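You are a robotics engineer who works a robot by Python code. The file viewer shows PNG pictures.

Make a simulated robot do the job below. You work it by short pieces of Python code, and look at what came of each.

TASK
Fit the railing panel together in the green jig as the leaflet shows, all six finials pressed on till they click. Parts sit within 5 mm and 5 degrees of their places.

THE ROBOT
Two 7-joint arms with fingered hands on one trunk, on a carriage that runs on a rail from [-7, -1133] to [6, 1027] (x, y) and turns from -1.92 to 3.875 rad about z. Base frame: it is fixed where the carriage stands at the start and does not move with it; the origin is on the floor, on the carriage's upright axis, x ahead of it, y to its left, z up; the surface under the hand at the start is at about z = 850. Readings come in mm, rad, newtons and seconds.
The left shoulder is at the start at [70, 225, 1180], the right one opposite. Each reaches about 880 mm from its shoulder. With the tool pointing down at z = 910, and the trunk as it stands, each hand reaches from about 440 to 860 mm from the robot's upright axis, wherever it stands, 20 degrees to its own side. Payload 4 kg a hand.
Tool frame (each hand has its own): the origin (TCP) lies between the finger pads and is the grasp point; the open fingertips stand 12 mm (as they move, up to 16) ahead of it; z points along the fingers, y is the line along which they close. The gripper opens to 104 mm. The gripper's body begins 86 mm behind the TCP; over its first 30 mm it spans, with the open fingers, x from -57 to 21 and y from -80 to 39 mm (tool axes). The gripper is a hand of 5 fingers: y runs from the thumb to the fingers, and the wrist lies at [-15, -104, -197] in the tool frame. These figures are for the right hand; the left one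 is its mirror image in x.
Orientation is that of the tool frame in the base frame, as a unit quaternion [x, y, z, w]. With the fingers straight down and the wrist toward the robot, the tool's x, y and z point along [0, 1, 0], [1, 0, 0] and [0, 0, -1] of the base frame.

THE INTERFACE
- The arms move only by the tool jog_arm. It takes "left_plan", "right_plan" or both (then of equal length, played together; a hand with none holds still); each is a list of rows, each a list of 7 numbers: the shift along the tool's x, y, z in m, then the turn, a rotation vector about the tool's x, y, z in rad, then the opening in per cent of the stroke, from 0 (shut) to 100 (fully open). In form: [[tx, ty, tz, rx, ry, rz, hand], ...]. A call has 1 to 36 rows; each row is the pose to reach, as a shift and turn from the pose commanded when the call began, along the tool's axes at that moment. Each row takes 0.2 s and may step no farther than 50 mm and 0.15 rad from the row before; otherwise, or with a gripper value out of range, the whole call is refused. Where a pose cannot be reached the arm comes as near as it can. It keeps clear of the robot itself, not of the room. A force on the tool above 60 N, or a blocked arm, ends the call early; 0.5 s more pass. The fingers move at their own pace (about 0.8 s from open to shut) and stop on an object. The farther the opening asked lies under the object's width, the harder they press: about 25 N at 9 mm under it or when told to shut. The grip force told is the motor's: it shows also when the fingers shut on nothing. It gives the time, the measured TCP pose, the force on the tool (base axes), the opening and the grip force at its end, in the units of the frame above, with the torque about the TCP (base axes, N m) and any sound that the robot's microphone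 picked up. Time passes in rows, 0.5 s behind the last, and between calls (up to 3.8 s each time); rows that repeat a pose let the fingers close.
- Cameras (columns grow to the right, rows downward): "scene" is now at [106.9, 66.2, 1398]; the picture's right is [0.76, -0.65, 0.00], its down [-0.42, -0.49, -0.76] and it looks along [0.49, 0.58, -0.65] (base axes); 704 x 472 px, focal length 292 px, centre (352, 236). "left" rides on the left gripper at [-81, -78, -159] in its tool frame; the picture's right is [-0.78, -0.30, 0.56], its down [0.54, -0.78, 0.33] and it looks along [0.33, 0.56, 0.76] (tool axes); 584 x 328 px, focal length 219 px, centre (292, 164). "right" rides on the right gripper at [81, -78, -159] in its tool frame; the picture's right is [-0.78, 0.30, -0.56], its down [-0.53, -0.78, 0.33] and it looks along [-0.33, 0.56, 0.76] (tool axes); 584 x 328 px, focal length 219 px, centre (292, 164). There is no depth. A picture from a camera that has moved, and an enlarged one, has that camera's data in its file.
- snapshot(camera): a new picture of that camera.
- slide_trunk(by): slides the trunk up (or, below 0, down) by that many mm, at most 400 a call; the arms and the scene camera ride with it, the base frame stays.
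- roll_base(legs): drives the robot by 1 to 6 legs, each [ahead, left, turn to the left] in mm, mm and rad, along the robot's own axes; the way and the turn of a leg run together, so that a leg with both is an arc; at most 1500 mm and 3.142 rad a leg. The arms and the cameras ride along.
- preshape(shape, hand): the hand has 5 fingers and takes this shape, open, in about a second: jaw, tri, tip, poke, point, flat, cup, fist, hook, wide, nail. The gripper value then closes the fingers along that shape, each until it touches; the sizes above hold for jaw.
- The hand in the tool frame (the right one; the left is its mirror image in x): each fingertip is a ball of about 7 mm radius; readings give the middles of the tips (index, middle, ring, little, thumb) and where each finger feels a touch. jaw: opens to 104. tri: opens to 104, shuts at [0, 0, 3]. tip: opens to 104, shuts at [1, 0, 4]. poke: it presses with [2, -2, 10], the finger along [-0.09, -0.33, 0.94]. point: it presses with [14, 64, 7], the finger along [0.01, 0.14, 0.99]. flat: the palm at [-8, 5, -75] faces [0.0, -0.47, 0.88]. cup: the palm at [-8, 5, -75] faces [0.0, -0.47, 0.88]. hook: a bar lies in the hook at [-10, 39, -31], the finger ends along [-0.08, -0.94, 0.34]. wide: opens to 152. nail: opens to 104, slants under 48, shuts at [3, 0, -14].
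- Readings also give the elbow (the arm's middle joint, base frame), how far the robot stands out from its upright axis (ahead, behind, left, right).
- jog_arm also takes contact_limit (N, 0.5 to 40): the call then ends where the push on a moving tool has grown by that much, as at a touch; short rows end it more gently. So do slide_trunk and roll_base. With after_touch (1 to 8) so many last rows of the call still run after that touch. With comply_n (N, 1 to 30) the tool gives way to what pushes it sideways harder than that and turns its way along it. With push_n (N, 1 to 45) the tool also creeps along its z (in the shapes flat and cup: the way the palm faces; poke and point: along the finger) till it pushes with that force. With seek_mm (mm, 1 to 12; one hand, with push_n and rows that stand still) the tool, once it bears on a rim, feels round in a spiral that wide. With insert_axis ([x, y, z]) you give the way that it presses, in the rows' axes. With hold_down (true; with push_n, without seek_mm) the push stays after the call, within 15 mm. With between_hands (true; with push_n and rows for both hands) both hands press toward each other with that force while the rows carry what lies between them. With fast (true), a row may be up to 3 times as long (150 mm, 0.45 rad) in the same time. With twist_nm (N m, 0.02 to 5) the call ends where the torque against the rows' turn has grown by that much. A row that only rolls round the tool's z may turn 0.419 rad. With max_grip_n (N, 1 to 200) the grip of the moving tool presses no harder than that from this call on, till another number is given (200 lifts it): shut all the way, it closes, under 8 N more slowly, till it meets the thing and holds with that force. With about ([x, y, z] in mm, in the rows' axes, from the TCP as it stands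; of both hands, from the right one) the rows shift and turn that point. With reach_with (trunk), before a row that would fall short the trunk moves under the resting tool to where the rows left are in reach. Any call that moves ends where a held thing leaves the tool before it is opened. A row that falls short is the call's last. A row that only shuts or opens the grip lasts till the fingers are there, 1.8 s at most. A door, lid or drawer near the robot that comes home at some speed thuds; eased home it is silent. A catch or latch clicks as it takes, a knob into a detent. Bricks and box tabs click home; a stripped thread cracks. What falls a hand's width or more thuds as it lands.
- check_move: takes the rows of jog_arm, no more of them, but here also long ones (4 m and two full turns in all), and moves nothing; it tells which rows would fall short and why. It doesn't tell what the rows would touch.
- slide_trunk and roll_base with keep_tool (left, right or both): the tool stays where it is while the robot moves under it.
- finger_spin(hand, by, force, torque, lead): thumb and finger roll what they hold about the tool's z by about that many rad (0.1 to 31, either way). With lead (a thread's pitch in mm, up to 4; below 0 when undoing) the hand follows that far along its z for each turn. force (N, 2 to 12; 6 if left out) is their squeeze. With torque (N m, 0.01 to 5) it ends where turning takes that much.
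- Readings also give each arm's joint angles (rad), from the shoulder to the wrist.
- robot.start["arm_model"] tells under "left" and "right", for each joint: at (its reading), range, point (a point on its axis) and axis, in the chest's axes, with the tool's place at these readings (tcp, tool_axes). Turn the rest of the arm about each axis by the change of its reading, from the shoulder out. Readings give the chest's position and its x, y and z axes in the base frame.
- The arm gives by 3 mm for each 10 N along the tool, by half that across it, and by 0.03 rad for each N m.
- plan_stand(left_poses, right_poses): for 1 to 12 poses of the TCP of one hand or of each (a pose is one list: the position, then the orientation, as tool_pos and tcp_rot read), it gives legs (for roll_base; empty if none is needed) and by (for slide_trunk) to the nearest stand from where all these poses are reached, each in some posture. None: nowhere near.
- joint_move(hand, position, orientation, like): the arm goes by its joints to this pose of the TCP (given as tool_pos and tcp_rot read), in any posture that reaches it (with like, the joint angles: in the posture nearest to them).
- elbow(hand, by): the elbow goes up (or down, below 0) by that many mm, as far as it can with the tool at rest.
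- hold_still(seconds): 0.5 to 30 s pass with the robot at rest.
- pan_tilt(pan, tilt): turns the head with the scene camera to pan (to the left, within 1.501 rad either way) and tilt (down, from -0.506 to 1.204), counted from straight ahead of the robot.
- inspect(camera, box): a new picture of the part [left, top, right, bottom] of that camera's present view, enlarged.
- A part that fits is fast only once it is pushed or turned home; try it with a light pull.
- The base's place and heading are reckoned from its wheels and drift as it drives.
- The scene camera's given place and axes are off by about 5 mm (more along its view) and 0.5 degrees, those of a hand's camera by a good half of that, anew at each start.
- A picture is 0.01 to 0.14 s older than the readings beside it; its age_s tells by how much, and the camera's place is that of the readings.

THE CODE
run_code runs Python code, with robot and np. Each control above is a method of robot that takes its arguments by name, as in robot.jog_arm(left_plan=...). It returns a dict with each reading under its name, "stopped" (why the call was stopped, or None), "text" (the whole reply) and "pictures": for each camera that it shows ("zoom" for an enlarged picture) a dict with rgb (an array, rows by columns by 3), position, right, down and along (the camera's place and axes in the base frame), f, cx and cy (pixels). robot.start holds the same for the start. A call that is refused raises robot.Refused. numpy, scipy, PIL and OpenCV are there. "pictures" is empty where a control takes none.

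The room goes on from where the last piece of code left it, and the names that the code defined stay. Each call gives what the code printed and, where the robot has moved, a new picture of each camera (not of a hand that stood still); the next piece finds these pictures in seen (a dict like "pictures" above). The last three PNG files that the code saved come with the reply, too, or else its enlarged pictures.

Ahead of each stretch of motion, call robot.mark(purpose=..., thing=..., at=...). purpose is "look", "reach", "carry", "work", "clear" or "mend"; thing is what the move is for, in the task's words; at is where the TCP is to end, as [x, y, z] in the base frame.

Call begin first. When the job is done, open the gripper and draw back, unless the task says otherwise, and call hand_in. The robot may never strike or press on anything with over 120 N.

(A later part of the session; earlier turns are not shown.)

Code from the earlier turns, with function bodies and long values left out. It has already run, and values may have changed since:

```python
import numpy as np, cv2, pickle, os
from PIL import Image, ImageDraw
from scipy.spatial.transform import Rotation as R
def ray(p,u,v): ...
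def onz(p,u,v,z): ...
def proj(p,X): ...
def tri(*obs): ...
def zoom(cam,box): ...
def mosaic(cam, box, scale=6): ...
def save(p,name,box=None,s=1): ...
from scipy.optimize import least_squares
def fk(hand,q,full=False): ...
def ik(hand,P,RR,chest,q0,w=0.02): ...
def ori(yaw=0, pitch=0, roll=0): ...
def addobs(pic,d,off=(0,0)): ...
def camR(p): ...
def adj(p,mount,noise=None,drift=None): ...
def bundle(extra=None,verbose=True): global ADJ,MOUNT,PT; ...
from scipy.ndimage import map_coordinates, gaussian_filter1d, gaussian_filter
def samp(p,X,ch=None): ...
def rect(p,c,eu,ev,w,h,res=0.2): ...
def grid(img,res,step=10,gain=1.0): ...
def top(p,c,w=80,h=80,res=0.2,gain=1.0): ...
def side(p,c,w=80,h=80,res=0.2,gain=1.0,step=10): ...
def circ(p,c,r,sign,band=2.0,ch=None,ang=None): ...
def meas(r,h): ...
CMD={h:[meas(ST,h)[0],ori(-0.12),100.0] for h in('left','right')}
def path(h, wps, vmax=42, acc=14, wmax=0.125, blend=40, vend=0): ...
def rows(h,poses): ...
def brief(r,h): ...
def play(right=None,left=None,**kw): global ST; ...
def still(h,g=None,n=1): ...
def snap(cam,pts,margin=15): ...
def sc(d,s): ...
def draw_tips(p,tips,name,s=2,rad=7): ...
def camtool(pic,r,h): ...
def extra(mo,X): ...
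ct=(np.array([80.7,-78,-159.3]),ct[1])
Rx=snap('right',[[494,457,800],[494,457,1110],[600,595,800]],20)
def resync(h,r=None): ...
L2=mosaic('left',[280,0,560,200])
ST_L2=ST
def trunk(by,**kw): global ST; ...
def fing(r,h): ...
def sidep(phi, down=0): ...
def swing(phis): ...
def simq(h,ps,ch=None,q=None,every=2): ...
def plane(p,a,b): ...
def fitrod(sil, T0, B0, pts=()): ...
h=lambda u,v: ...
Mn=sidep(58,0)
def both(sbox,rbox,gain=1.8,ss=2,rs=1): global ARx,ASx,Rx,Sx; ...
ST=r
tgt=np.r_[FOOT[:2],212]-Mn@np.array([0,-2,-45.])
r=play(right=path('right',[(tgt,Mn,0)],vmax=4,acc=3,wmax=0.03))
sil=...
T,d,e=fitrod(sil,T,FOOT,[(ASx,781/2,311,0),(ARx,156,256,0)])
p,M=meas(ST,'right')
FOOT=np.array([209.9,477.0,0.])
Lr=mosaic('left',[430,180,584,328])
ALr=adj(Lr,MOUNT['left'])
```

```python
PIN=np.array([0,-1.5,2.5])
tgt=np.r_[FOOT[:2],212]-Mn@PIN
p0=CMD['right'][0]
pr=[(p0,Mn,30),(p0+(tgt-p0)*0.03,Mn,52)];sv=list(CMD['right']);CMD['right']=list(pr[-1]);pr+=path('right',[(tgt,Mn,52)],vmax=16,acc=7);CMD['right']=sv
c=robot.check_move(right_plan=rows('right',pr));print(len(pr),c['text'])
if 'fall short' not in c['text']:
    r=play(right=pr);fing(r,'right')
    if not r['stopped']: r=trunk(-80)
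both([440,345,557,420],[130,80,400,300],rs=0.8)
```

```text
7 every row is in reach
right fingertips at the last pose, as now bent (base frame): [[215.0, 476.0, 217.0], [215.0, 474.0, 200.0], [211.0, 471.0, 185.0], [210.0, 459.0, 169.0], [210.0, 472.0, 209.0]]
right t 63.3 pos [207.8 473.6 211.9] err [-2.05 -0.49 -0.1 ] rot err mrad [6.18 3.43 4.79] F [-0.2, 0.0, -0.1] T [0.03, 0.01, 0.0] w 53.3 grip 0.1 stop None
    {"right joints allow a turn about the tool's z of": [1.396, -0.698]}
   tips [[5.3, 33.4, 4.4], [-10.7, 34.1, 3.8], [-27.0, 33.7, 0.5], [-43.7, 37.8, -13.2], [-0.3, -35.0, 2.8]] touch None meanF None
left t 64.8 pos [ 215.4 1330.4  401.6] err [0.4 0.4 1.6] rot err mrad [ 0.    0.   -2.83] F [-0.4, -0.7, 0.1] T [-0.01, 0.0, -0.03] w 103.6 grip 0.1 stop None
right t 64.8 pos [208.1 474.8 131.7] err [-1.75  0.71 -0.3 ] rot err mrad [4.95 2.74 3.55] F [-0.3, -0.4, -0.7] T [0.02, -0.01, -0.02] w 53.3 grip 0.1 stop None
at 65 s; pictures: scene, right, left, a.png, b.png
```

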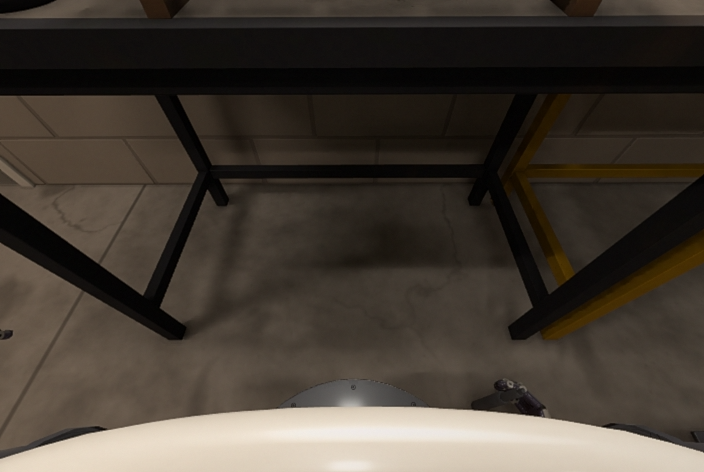

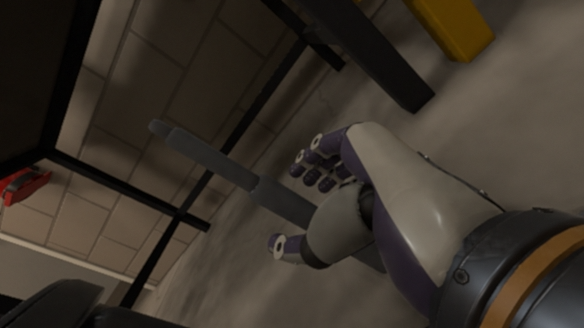

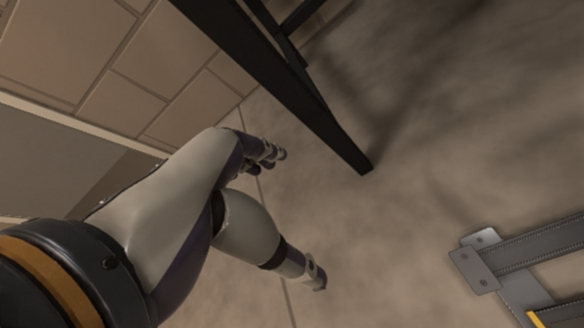

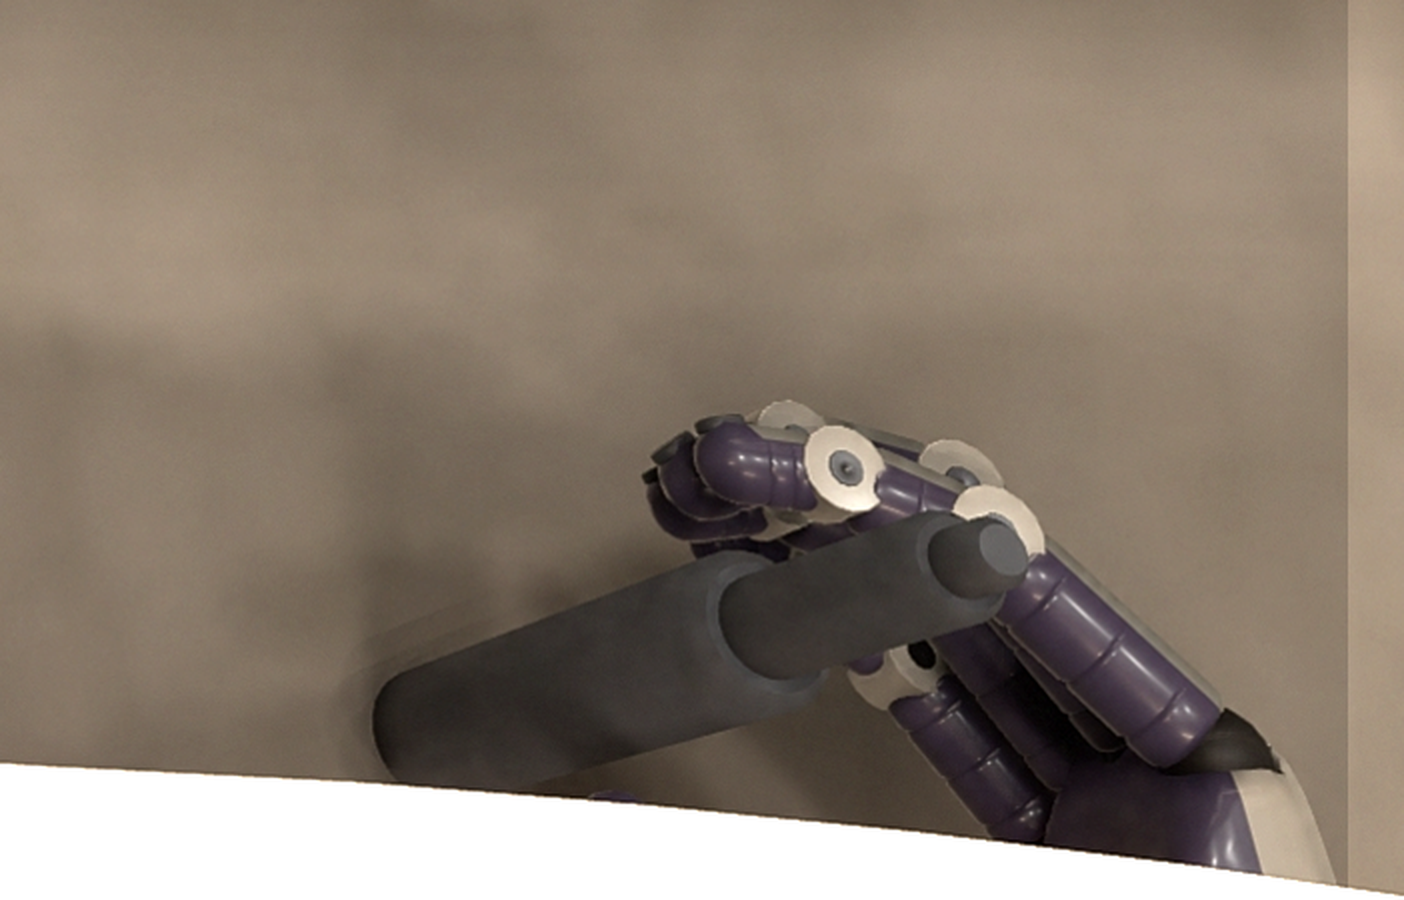

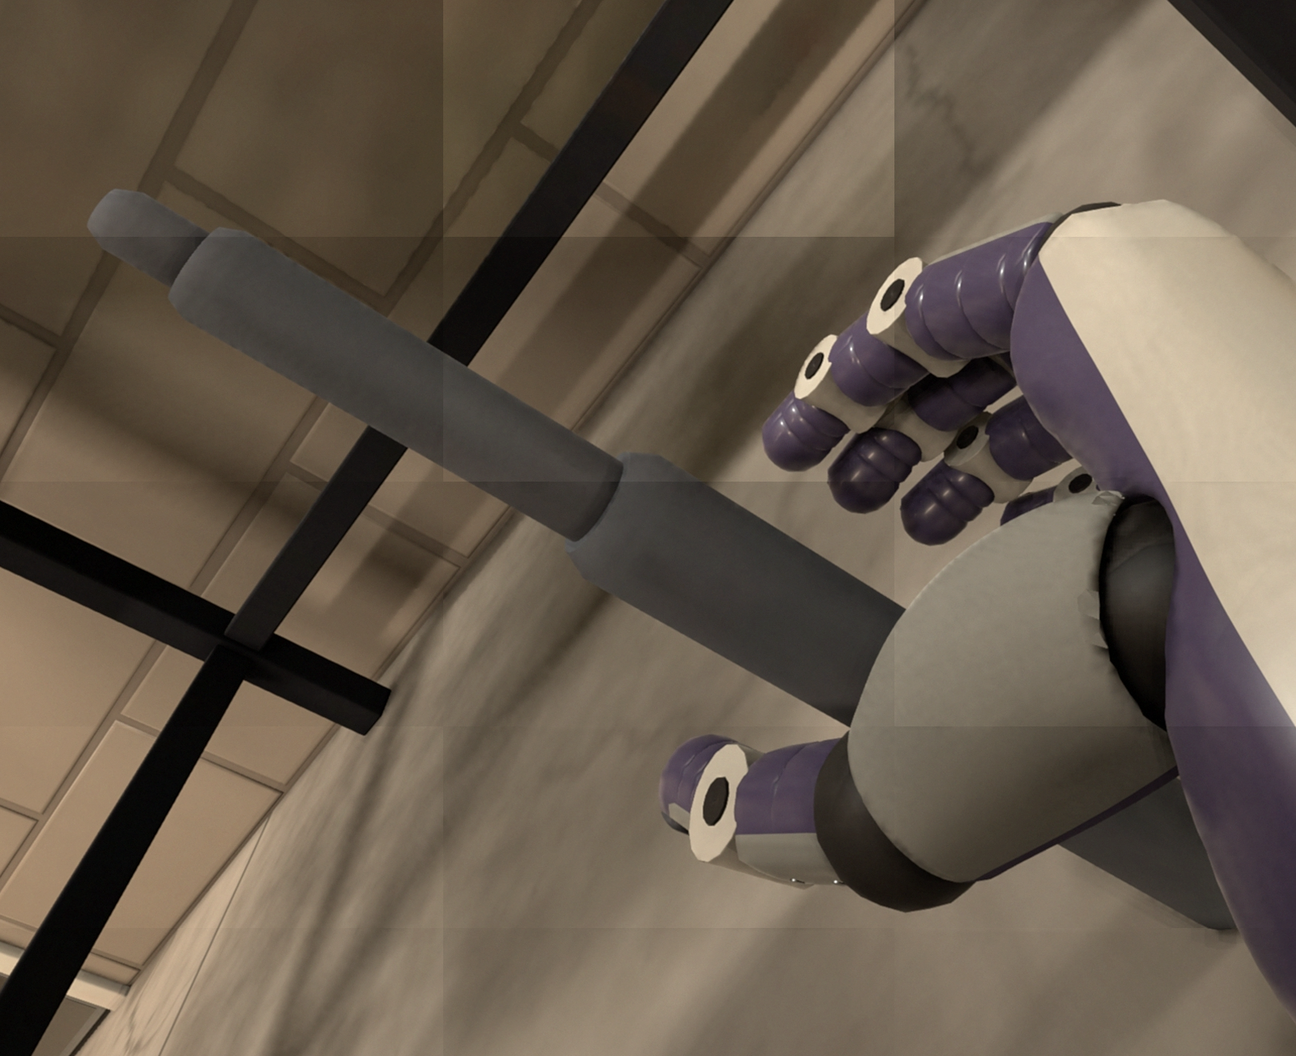

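```python
CTS={'right':[camtool(robot.start['pictures']['right'],robot.start,'right'),camtool(Rx,ST,'right')],'left':[camtool(robot.start['pictures']['left'],robot.start,'left'),camtool(L2,ST_L2,'left'),camtool(robot.snapshot(camera='left')['pictures']['left'],ST,'left')]}
CTS['right'].append((np.array([80.7,-78,-159.3]),ct[1]))
mir=np.diag([-1,1,1.])
allp=[c[0] for c in CTS['right']]+[mir@c[0] for c in CTS['left']];allR=[c[1] for c in CTS['right']]+[mir@c[1]@mir for c in CTS['left']]
print(np.array(allp));Rm=R.from_matrix(allR).mean().as_matrix();print((R.from_matrix([a@Rm.T for a in allR]).as_rotvec()*1e3))
CT={'right':(np.array([80.7,-78,-159.3]),Rm),'left':(np.array([-80.7,-78,-159.3]),mir@Rm@mir)}
def toolpose(pic,h):
    # tool pose that goes with this (unadjusted) hand picture
    M=camR(pic)@CT[h][1].T;return np.array(pic['position'])-M@CT[h][0],M
def edge_pts(p,X,N,band,sm=1.2):
    # X: 3D points, N: 3D directions to search along (mm); strongest colour edge
    ts=np.arange(-band,band+1e-6,0.1);P=X[:,None,:]+ts[None,:,None]*N[:,None,:];uv=proj(p,P)
    img=p.get('_f')
    if img is None: img=p['_f']=gaussian_filter(np.sqrt(p['rgb'].astype(np.float32)),(sm,sm,0))
    g=np.stack([map_coordinates(img[...,c],[uv[...,1]-.5,uv[...,0]-.5],order=1,mode='nearest') for c in range(3)],-1)
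    m=np.linalg.norm(gaussian_filter1d(g,1.5,axis=1,order=1),axis=2);k=m.argmax(1);H,W=img.shape[:2];q=uv[np.arange(len(X)),k]
    ok=(k>1)&(k<len(ts)-2)&(q[:,0]>3)&(q[:,0]<W-3)&(q[:,1]>3)&(q[:,1]<H-3)
    return q,ok,m.max(1)
def rays(p,uv):
    d=np.array(p['along'])+np.outer((uv[:,0]-p['cx'])/p['f'],p['right'])+np.outer((uv[:,1]-p['cy'])/p['f'],p['down']);return d/np.linalg.norm(d,axis=1)[:,None]
def rodfit(views,B,d,bands=(3,1.5,0.8),fixd=False,show=None):
    # views: [(pic,[(s0,s1,radius)])], s counted from the foot B along d; fits the axis (not the place along it)
    B=np.array(B,float);d=np.array(d,float)/np.linalg.norm(d)
    for band in bands:
        E=[]
        for p,segs in views:
            for s0,s1,rad in segs:
                s=np.arange(s0,s1,1.5);C=B+s[:,None]*d;v=p['position']-C;v-=np.outer(v@d,d);L=np.linalg.norm(v,axis=1)[:,None];v/=L;n=np.cross(d,v)
                for sg in(1,-1):
                    N=sg*n*np.sqrt(1-(rad/L)**2)+v*rad/L;q,ok,m=edge_pts(p,C+rad*N,N,band)
                    if ok.any():E.append((p,rays(p,q[ok]),rad,sg,q[ok]))
        e1=np.cross(d,[0.3,0.9,0.1]);e1/=np.linalg.norm(e1);e2=np.cross(d,e1)
        def un(x):
            dd=d+(0 if fixd else (x[2]*e1+x[3]*e2)/100);return B+x[0]*e1+x[1]*e2,dd/np.linalg.norm(dd)
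        def f(x):
            b,dd=un(x);e=[]
            for p,w,rad,sg,q in E:
                n=np.cross(w,dd);n/=np.linalg.norm(n,axis=1)[:,None];e.append(np.abs(n@(b-p['position']))-rad)
            return np.r_[np.concatenate(e),x*0.002]
        s=least_squares(f,np.zeros(4),loss='cauchy',f_scale=max(0.15,band/6));B,d=un(s.x)
    k=0;info=[]
    for p,w,rad,sg,q in E: e=s.fun[k:k+len(w)];k+=len(w);info.append((rad,sg,len(w),round(float(np.median(e)),2),round(float((np.abs(e)<0.3).mean()),1)))
    if show:
        for i,(p,_) in enumerate(views):
            im=Image.fromarray(np.clip(p['rgb']*show,0,255).astype(np.uint8));dr=ImageDraw.Draw(im)
            for pp,w,rad,sg,q in E:
                if pp is p:
                    for u,v in q: dr.ellipse([u-1.5,v-1.5,u+1.5,v+1.5],fill=(0,255,0))
            if im.width>1100: im=im.resize((1100,int(im.height*1100/im.width)))
            im.save('fit%d.png'%i)
    return B,d,info
B,d,info=rodfit([(ARx,[(105,158,12.5),(170,232,8)]),(ASx,[(35,150,12.5),(175,232,8)])],FOOT,[0,0,1],show=1.8);print(B,d*1e3,info)
p,M=toolpose(Rx,'right');print(p,'tool',M.T@(B+d*p[2]-p),M.T@d*1e3)
B1,d1,info=rodfit([(ARx,[(105,158,12.5),(170,232,8)])],B,d);print(B1,d1*1e3,info,M.T@(B1+d1*p[2]-p))
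```

```text
[[  80.6   -78.6  -160.1 ]
 [  82.55  -77.99 -158.94]
 [  80.7   -78.   -159.3 ]
 [  80.2   -77.4  -158.9 ]
 [  81.01  -75.87 -160.  ]
 [  79.62  -78.78 -157.8 ]]
[[-0.04  0.19 -0.47]
 [ 0.25 -0.45  1.73]
 [ 0.22  1.03 -0.97]
 [ 0.89 -0.62 -1.39]
 [-0.65 -0.34  0.49]
 [-0.66  0.19  0.61]]
[209.26 478.27  -0.  ] [   0.89    0.31 1000.  ] [(12.5, 1, 36, -0.11, 0.9), (12.5, -1, 36, -0.09, 1.0), (8, 1, 42, -0.1, 1.0), (8, -1, 42, 0.0, 1.0), (12.5, 1, 75, -0.13, 0.9), (12.5, -1, 77, -0.07, 1.0), (8, 1, 38, 0.01, 0.8), (8, -1, 38, -0.06, 0.8)]
[208.15 475.17 133.35] tool [-0.01 -0.61  3.32] [999.98  -6.08   3.03]
[212.45 480.4    0.  ] [-13.8   -9.52 999.86] [(12.5, 1, 36, 0.01, 0.9), (12.5, -1, 36, -0.0, 1.0), (8, 1, 42, -0.01, 1.0), (8, -1, 42, 0.0, 1.0)] [-0.02  0.02  4.66]
at 65 s; pictures: fit0.png, fit1.png
```

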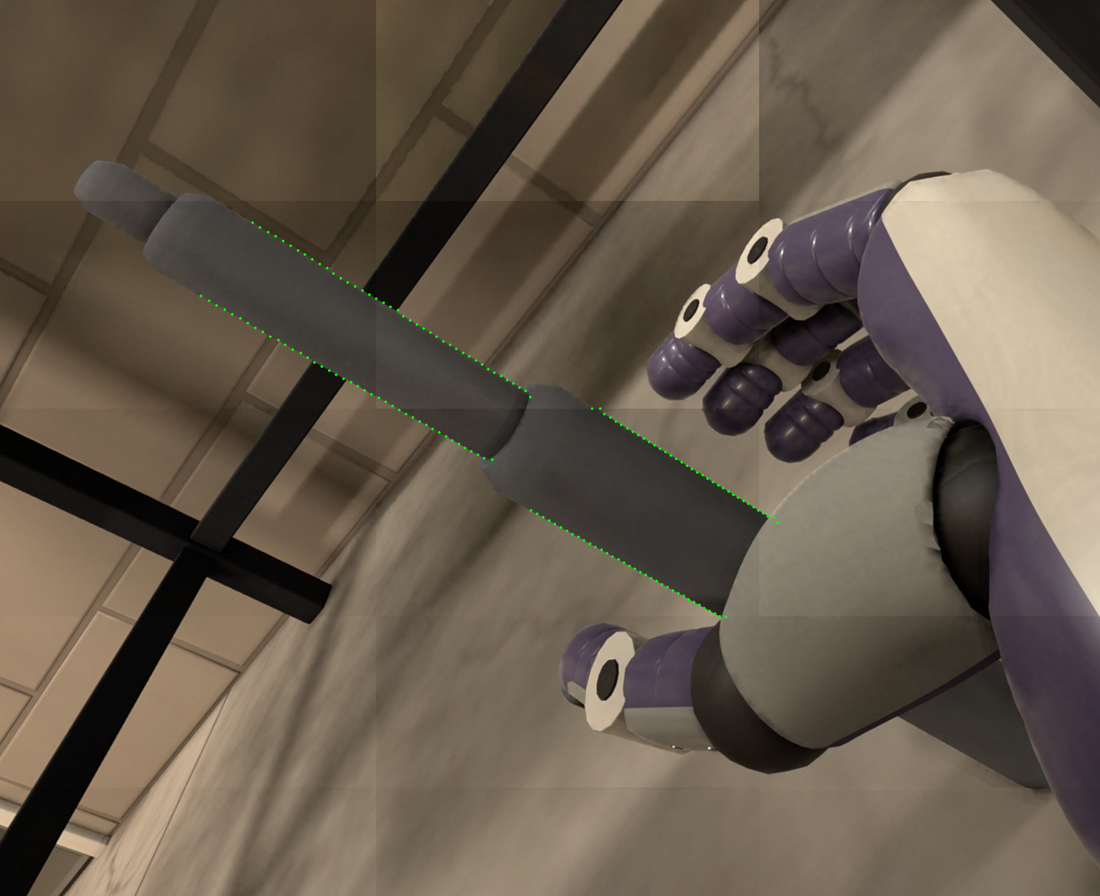

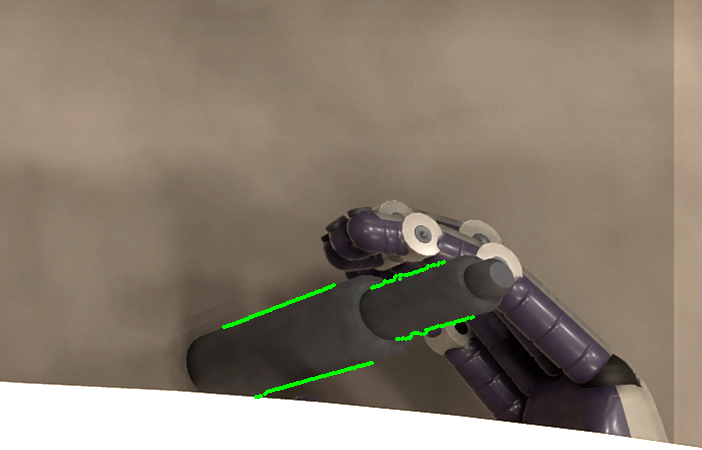

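```python
tgt=CMD['right'][0]+Mn@np.array([0,0.7,1.0])
r=play(right=[(tgt,Mn,40),(tgt,Mn,0),(tgt,Mn,0),(tgt,Mn,0)],max_grip_n=15);fing(r,'right')
def inhand(segs,s_at,guess=(0,-1.5,2.5),dguess=(1,0,0),box=(130,80,400,300),show=None,h='right'):
    global Rx,ARx
    Rx=mosaic(h,list(box));ARx=adj(Rx,MOUNT[h]);p,M=toolpose(Rx,h)
    d0=M@np.array(dguess,float);B,d,info=rodfit([(ARx,segs)],p+M@np.array(guess,float)-d0*s_at,d0,bands=(4,2,0.8),show=show)
    c=M.T@(B+d*s_at-p);dd=M.T@d;c=c-dd*c[0]/dd[0];print('in hand: at',c,'dir mrad',dd[1:]*1e3,'world lean',d[:2]*1e3,info);return c,dd
PS=[(125,158,12.4),(170,232,7.97)]
inhand(PS,132)
if not r['stopped']:
    r=play(right=path('right',[(tgt+[0,0,5],None,0)],vmax=3));fing(r,'right');inhand(PS,132)
    r=robot.hold_still(seconds=2);ST=r;brief(r,'right');fing(r,'right');inhand(PS,132,show=1.8)
```

```text
right t 66.9 pos [209.6 474.3 131.4] err [-1.37 -0.26 -0.6 ] rot err mrad [3.71 2.06 2.32] F [1.0, -1.6, 0.3] T [-0.03, -0.08, -0.02] w 16.9 grip 14.6 stop None
    {'right_mean force': [0.55, -0.37, 0.27], 'right_touch': [[6.4, 9.7, 3.9], [-11.4, 10.3, 2.9], [-28.2, 11.4, 2.5], None, [0.1, -14.6, 2.0]], "right joints allow a turn about the tool's z of": [1.396, -0.698]}
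   tips [[6.0, 15.3, 4.5], [-10.1, 16.4, 4.4], [-27.9, 14.9, 1.2], [-43.3, 11.1, -12.7], [-0.5, -18.6, 2.9]] touch [[6.4, 9.7, 3.9], [-11.4, 10.3, 2.9], [-28.2, 11.4, 2.5], None, [0.1, -14.6, 2.0]] meanF [0.55, -0.37, 0.27]
in hand: at [ 0.   -1.04  2.67] dir mrad [-3.24  4.73] world lean [0.98 0.63] [(12.4, 1, 22, -0.01, 0.9), (12.4, -1, 21, -0.01, 0.8), (7.97, 1, 42, -0.09, 1.0), (7.97, -1, 42, -0.0, 1.0)]
right t 67.6 pos [210.1 474.2 135.7] err [-0.87 -0.36 -1.3 ] rot err mrad [4.95 2.74 3.55] F [-0.1, -0.3, -2.3] T [-0.01, 0.01, -0.04] w 16.6 grip 14.9 stop None
    {'right_touch': [[6.3, 10.1, 4.3], [-11.0, 10.1, 2.7], [-27.1, 9.8, 1.2], None, [-0.3, -14.0, 1.4]], "right joints allow a turn about the tool's z of": [1.396, -0.698]}
   tips [[6.0, 15.3, 4.5], [-11.3, 14.6, 4.1], [-28.0, 14.5, 0.3], [-43.3, 11.1, -12.7], [-0.5, -18.6, 2.9]] touch [[6.3, 10.1, 4.3], [-11.0, 10.1, 2.7], [-27.1, 9.8, 1.2], None, [-0.3, -14.0, 1.4]] meanF None
in hand: at [ 0.   -1.42  2.12] dir mrad [25.11  7.97] world lean [ 30.41 -10.7 ] [(12.4, 1, 22, -0.03, 0.9), (12.4, -1, 22, -0.0, 0.8), (7.97, 1, 42, -0.01, 1.0), (7.97, -1, 42, -0.01, 1.0)]
right t 69.6 pos [210.1 474.1 136.2] err [-0.87 -0.46 -0.8 ] rot err mrad [4.26 3.98 4.24] F [0.7, 0.0, -3.1] T [0.04, -0.01, 0.02] w 16.6 grip 14.9 stop None
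    {'right_mean force': [0.01, 0.09, -3.24], 'right_touch': [[5.6, 9.2, 3.8], [-11.7, 10.3, 3.4], [-27.2, 10.3, 1.1], None, [-1.2, -14.0, 2.3]]}
   tips [[6.0, 15.3, 4.5], [-11.3, 14.6, 4.1], [-28.0, 14.5, 0.3], [-43.3, 11.1, -12.7], [-0.5, -18.6, 2.9]] touch [[5.6, 9.2, 3.8], [-11.7, 10.3, 3.4], [-27.2, 10.3, 1.1], None, [-1.2, -14.0, 2.3]] meanF [0.01, 0.09, -3.24]
in hand: at [ 0.   -1.24  2.44] dir mrad [22.06  2.61] world lean [ 24.59 -14.2 ] [(12.4, 1, 22, -0.01, 0.9), (12.4, -1, 22, -0.01, 0.8), (7.97, 1, 42, 0.01, 1.0), (7.97, -1, 42, -0.01, 1.0)]
at 70 s; pictures: scene, right, fit0.png
```

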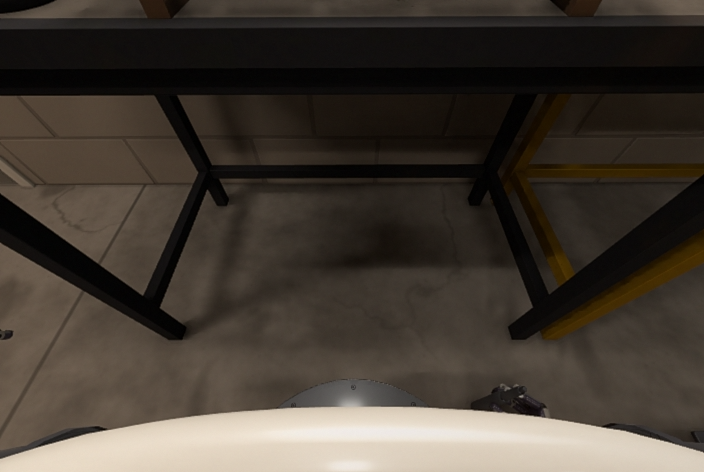

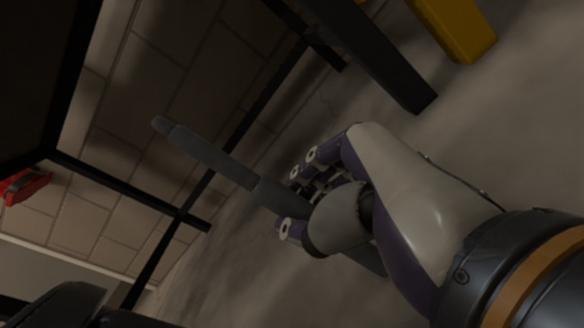

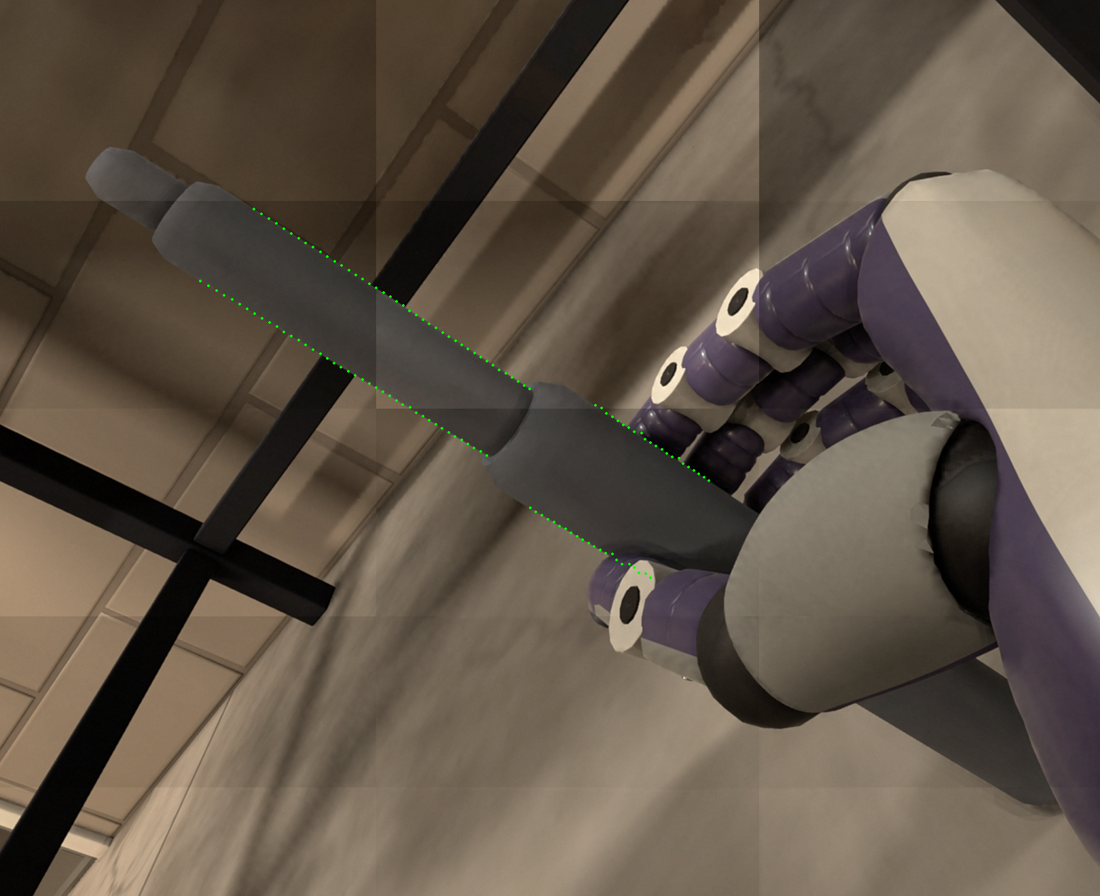

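```python
robot.mark(purpose='carry',thing='first post',at=[602,950,920])
r=trunk(400);fing(r,'right')
c,dd=inhand(PS,132)
if not r['stopped'] and abs(c[2]-2.4)<1.5:
    r=trunk(220);fing(r,'right');inhand(PS,132,show=1.3);print(r['right_joint angles'],r['right_elbow'],r['chest position'])
```

```text
left t 75.2 pos [ 215.1 1330.9  800.3] err [0.1 0.9 0.3] rot err mrad [ 0.    0.   -2.83] F [-0.2, -0.8, 0.7] T [0.0, -0.01, 0.01] w 103.6 grip 0.1 stop None
right t 75.2 pos [211.4 474.8 535.9] err [ 0.43  0.24 -1.1 ] rot err mrad [3.58 5.21 3.55] F [0.1, 0.7, -3.5] T [-0.02, 0.0, -0.01] w 16.5 grip 15.3 stop None
    {'right_touch': [[6.2, 9.7, 3.1], [-11.5, 9.3, 3.2], [-27.3, 10.3, 0.9], None, [-0.6, -13.8, 1.4]]}
   tips [[6.0, 15.3, 4.5], [-11.3, 14.6, 4.1], [-28.0, 14.5, 0.3], [-43.3, 11.1, -12.7], [-0.5, -18.6, 2.9]] touch [[6.2, 9.7, 3.1], [-11.5, 9.3, 3.2], [-27.3, 10.3, 0.9], None, [-0.6, -13.8, 1.4]] meanF None
in hand: at [ 0.   -1.7   1.46] dir mrad [15.16 -3.86] world lean [ 14.14 -17.16] [(12.4, 1, 22, 0.0, 0.9), (12.4, -1, 21, -0.01, 0.7), (7.97, 1, 42, 0.0, 1.0), (7.97, -1, 42, 0.0, 1.0)]
left t 78.5 pos [ 214.4 1329.7 1019.4] err [-0.6 -0.3 -0.6] rot err mrad [ 0.    0.   -2.83] F [-0.3, -1.2, -0.6] T [0.01, -0.01, -0.02] w 103.6 grip 0.1 stop None
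right t 78.5 pos [210.8 473.5 755.6] err [-0.17 -1.06 -1.4 ] rot err mrad [6.18 3.43 2.32] F [0.5, -0.5, -3.6] T [-0.03, -0.01, -0.01] w 16.1 grip 14.8 stop None
    {'right_touch': [[7.1, 10.2, 3.9], [-10.7, 10.5, 3.2], [-26.8, 10.4, 1.5], None, [-0.1, -15.1, 1.3]]}
   tips [[6.0, 15.3, 4.5], [-11.3, 14.6, 4.1], [-28.0, 14.5, 0.3], [-43.3, 11.1, -12.7], [-0.8, -19.9, 2.8]] touch [[7.1, 10.2, 3.9], [-10.7, 10.5, 3.2], [-26.8, 10.4, 1.5], None, [-0.1, -15.1, 1.3]] meanF None
in hand: at [ 0.   -2.3   0.67] dir mrad [27.54 19.74] world lean [36.69 -3.1 ] [(12.4, 1, 22, -0.01, 1.0), (12.4, -1, 22, 0.02, 0.6), (7.97, 1, 42, -0.01, 0.8), (7.97, -1, 42, 0.02, 1.0)]
[-0.684, 0.34, 0.12, 1.126, -0.248, 1.223, 2.012] [-109.0, 445.2, 1022.3] [3.9, 786.9, 1282.2]
at 78 s; pictures: scene, right, left, fit0.png
```

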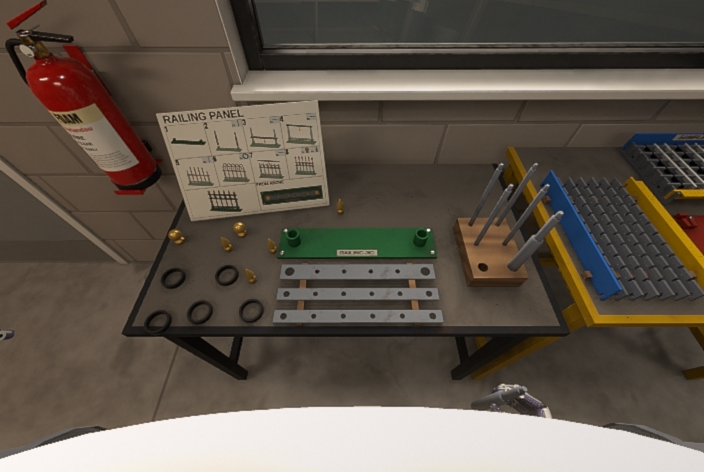

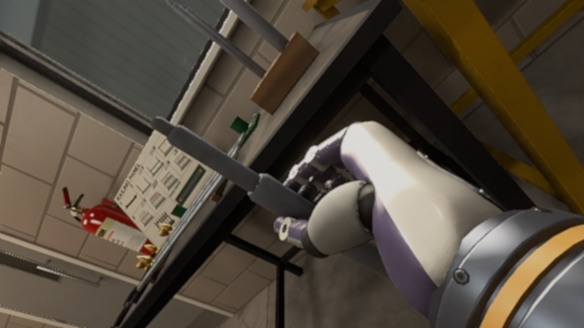

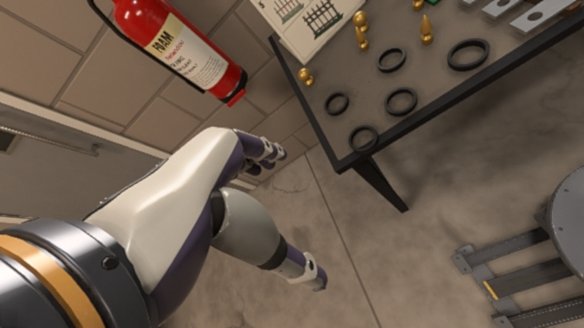

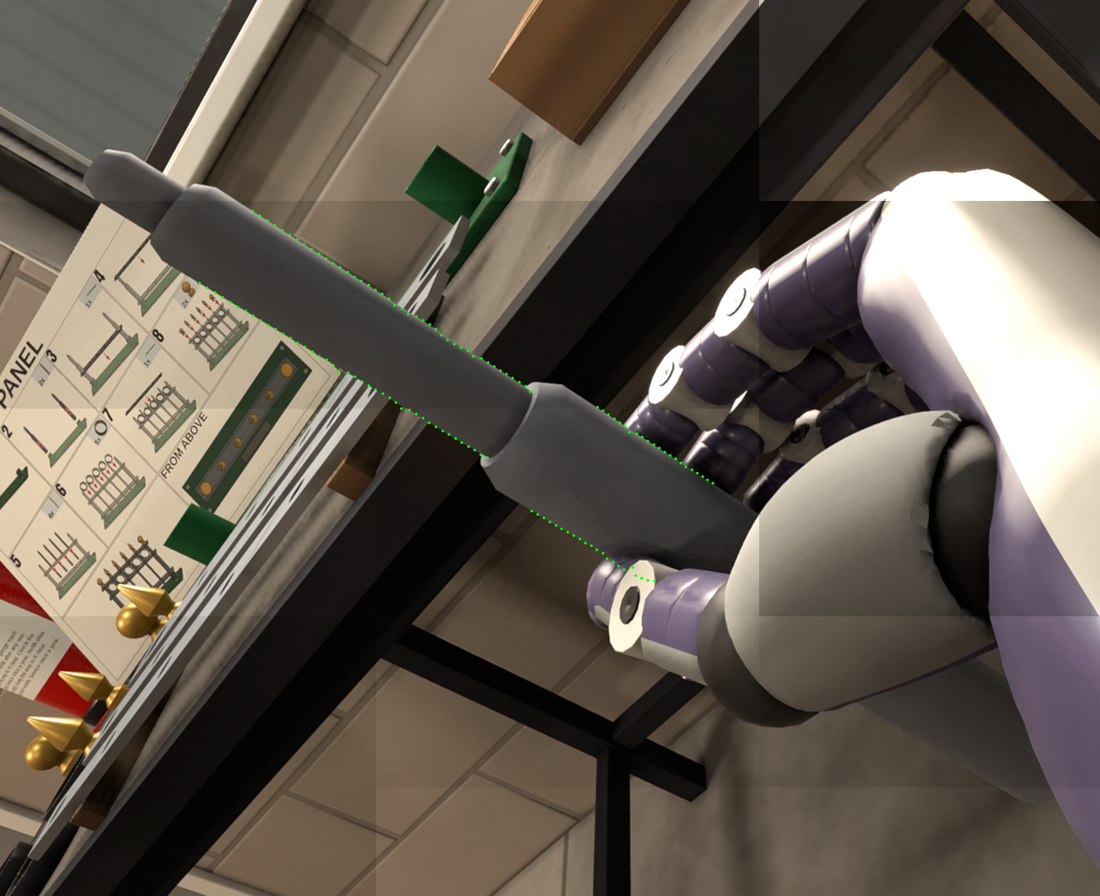

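```python
def plumb(M,dtool):
    # turn M as little as possible so that dtool points straight up
    d=M@np.array(dtool,float);d/=np.linalg.norm(d);ax=np.cross(d,[0,0,1]);return R.from_rotvec(ax).as_matrix()@M
dt=np.array([1,0.022,0.005]);ct_=np.array([0,-1.7,1.7])
M1=plumb(sidep(70),dt)
tgt=np.r_[PT['sL'][:2],828.7+132+10]-M1@ct_
pr=path('right',[([245,510,975],plumb(sidep(58),dt),0),([470,800,1005],M1,0),(tgt+[0,0,20],M1,0),(tgt,M1,0,10)],vmax=42,acc=9,blend=90)
c=robot.check_move(right_plan=rows('right',pr));print(len(pr),c['text'])
print([(int(p[0]),int(p[2]-132)) for p,_,_ in pr])
if 'fall short' not in c['text']:
    r=play(right=pr);fing(r,'right');print(r['right_joint angles'],r['right_elbow'])
    c_,d_=inhand(PS,132,box=(130,80,460,328),show=1.3)
    Sx=mosaic('scene',[215,130,340,275]);ASx=adj(Sx,MOUNT['scene']);save(Sx,'a.png',s=1.3)
```

```text
27 every row is in reach
right fingertips at the last pose, as now bent (base frame): [[618.0, 947.0, 976.0], [618.0, 946.0, 959.0], [617.0, 942.0, 942.0], [609.0, 932.0, 927.0], [584.0, 957.0, 969.0]]
[(211, 630), (214, 645), (217, 667), (222, 697), (228, 734), (233, 766), (240, 794), (252, 819), (268, 836), (285, 847), (304, 850), (327, 854), (352, 857), (377, 860), (401, 863), (426, 867), (451, 869), (477, 869), (504, 868), (531, 866), (556, 863), (575, 861), (589, 860), (597, 859), (602, 854), (603, 844), (603, 838)]
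right t 84.3 pos [602.4 947.9 969.2] err [-0.84  0.52 -1.53] rot err mrad [-0.66  2.69  1.33] F [-0.2, 0.9, -2.6] T [0.0, 0.01, -0.01] w 16.0 grip 15.0 stop None
    {'right_touch': [[6.4, 9.6, 4.1], [-11.5, 10.4, 1.9], [-27.6, 8.9, 0.6], None, [0.9, -13.4, 1.6]], "right joints allow a turn about the tool's z of": [3.142, 0.0]}
   tips [[6.0, 15.3, 4.5], [-11.3, 14.6, 4.1], [-27.7, 14.1, -1.1], [-43.3, 11.1, -12.7], [-0.2, -19.2, 2.7]] touch [[6.4, 9.6, 4.1], [-11.5, 10.4, 1.9], [-27.6, 8.9, 0.6], None, [0.9, -13.4, 1.6]] meanF None
[0.239, -0.14, -0.576, 1.326, -0.654, -0.021, 2.227] [170.2, 620.3, 960.5]
in hand: at [ 0.   -2.86 -3.09] dir mrad [-279.36 -562.86] world lean [-469.29 -429.94] [(12.4, 1, 22, -0.03, 1.0), (12.4, -1, 22, -0.1, 0.6), (7.97, 1, 39, 0.25, 0.5), (7.97, -1, 37, -0.13, 0.6)]
at 84 s; pictures: scene, right, fit0.png, a.png
```

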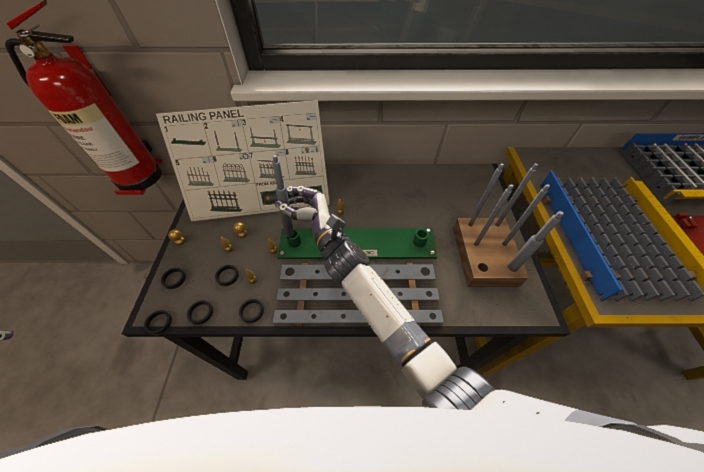

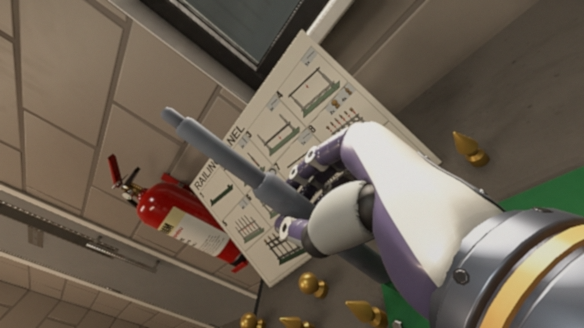

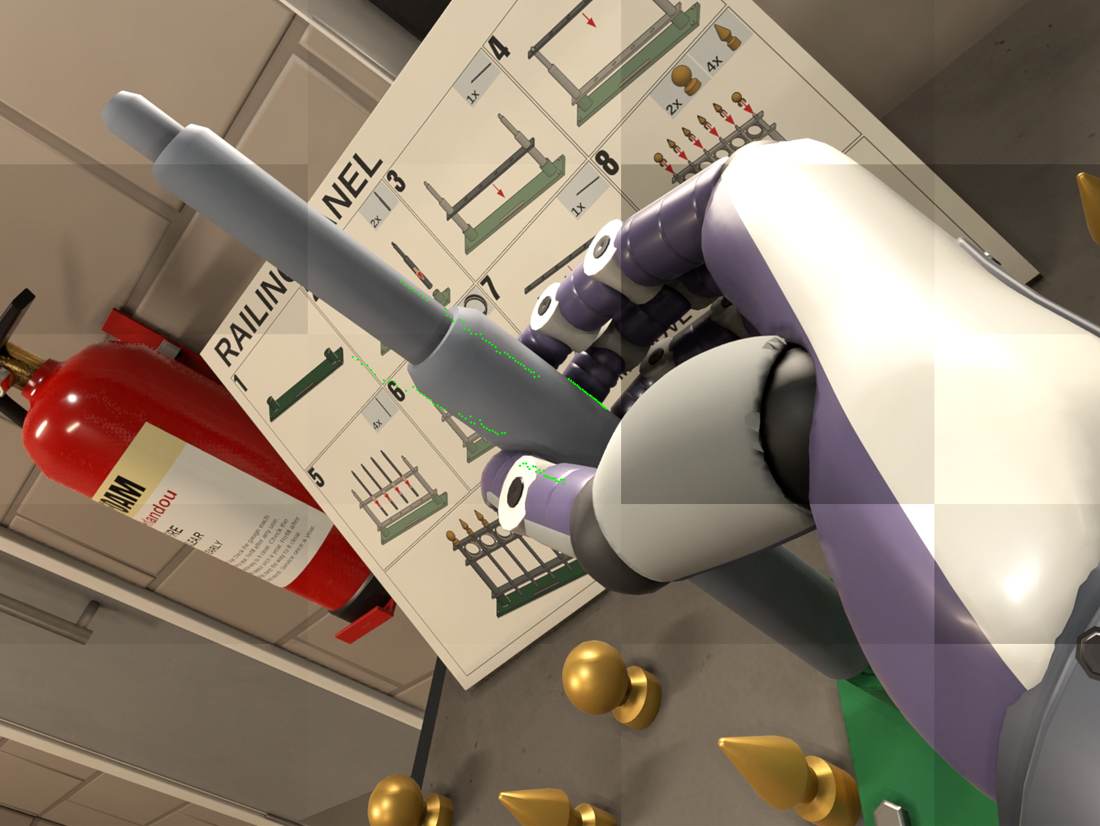

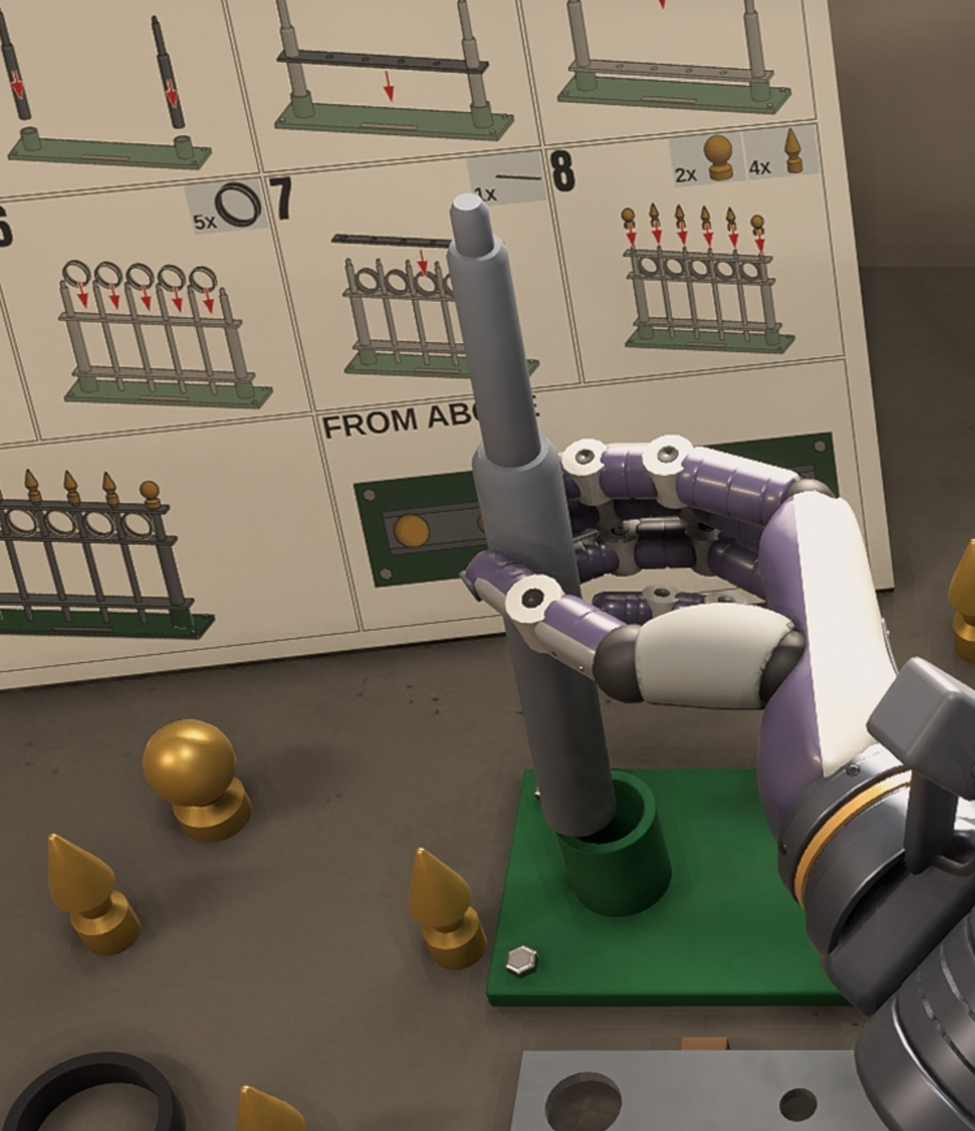

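```python
def locate(pic,cam,obs,s=1.0,verbose=True):
    X=np.array([PT[n] for n in obs]);uv=np.array(list(obs.values()),float)/s
    def f(x): return np.r_[(proj(adj(pic,MOUNT[cam],x*np.r_[1,1,1,1e-3,1e-3,1e-3]),X)-uv).ravel()/1.2,x/np.r_[1,1,1,2,2,2]]
    r=least_squares(f,np.zeros(6),loss='soft_l1')
    if verbose: print('locate',cam,r.x,'res px',(r.fun[:-6]*1.2).round(1))
    return adj(pic,MOUNT[cam],r.x*np.r_[1,1,1,1e-3,1e-3,1e-3])
ASx=locate(Sx,'scene',dict(bNL=(521,960),f1=(53,837),f2=(421,851),k2=(189,764),A0=(583,1103),A1=(798,1104),lfR=(893,588),f3=(245,1089)),1.3)
k=1100/1980
ARx=locate(Rx,'right',dict(k2=(595,677),f2=(721,742),f1=(501,797),lfL=(467,689),lfR=(1041,278),f4=(1079,175)),k)
sil=[(ASx,u/1.3,v/1.3,12.4) for u,v in[(477,490),(538,790),(563,480),(613,795)]]+[(ARx,u/k,v/k,12.4) for u,v in[(500,325),(605,408),(425,398),(490,446),(700,585),(820,668)]]+[(ARx,u/k,v/k,7.97) for u,v in[(230,148),(440,303),(180,200),(400,349)]]
T,d,e=fitrod(sil,np.array([602,945,1090.]),[602,960,838],[(ASx,467/1.3,203/1.3,0)]);print(T,d,e,'foot',T+d*255)
B,d,info=rodfit([(ARx,[(8,45,12.4),(135,158,12.4),(170,232,7.97)]),(ASx,[(8,80,12.4),(135,158,12.4),(170,232,7.97)])],T+d*255,-d,bands=(1.5,0.8),show=1.2);print(B,d*1e3,info)
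p,M=toolpose(Rx,'right');c=M.T@(B-p);dd=M.T@d;print('foot in tool',c,'pinch',c-dd*c[0]/dd[0],dd)
```

```text
locate scene [-0.61 -0.11  0.59  0.13 -0.09 -0.62] res px [ 0.1  0.1 -0.6 -0.1 -0.4 -0.5  0.2 -0.2  0.1  1.4  0.2  0.4  0.9 -0.7 -0.2 -0.1]
locate right [ 0.14 -1.87  0.37  3.9  -0.54  0.36] res px [-0.4  1.3  0.4 -0.3 -0.  -2.9 -0.8  1.6 -1.5 -8.1  3.7  1.1]
[ 606.33  940.92 1090.52] [-0.02  0.06 -1.  ] [-0.08  0.02  0.16 -0.16  0.51 -0.07  0.57  1.22 -0.11 -0.13 -0.28  0.22 -0.07 -1.27  0.07 -0.26 -0.02] foot [600.79 957.32 836.11]
[598.36 956.41 836.1 ] [ 35.65 -58.26 997.66] [(12.4, 1, 24, -0.1, 0.8), (12.4, -1, 25, -0.0, 1.0), (12.4, 1, 16, 0.4, 0.2), (12.4, -1, 16, 0.1, 0.8), (7.97, 1, 42, 0.1, 0.6), (7.97, -1, 42, -0.0, 0.9), (12.4, 1, 48, -0.0, 0.8), (12.4, -1, 48, 0.0, 0.9), (12.4, 1, 16, 0.41, 0.1), (12.4, -1, 16, 0.09, 1.0), (7.97, 1, 42, -0.09, 0.8), (7.97, -1, 42, -0.11, 0.8)]
foot in tool [-132.69   -9.04    6.32] pinch [0.   0.63 0.91] [ 1.    0.07 -0.04]
at 84 s; pictures: fit0.png, fit1.png
```

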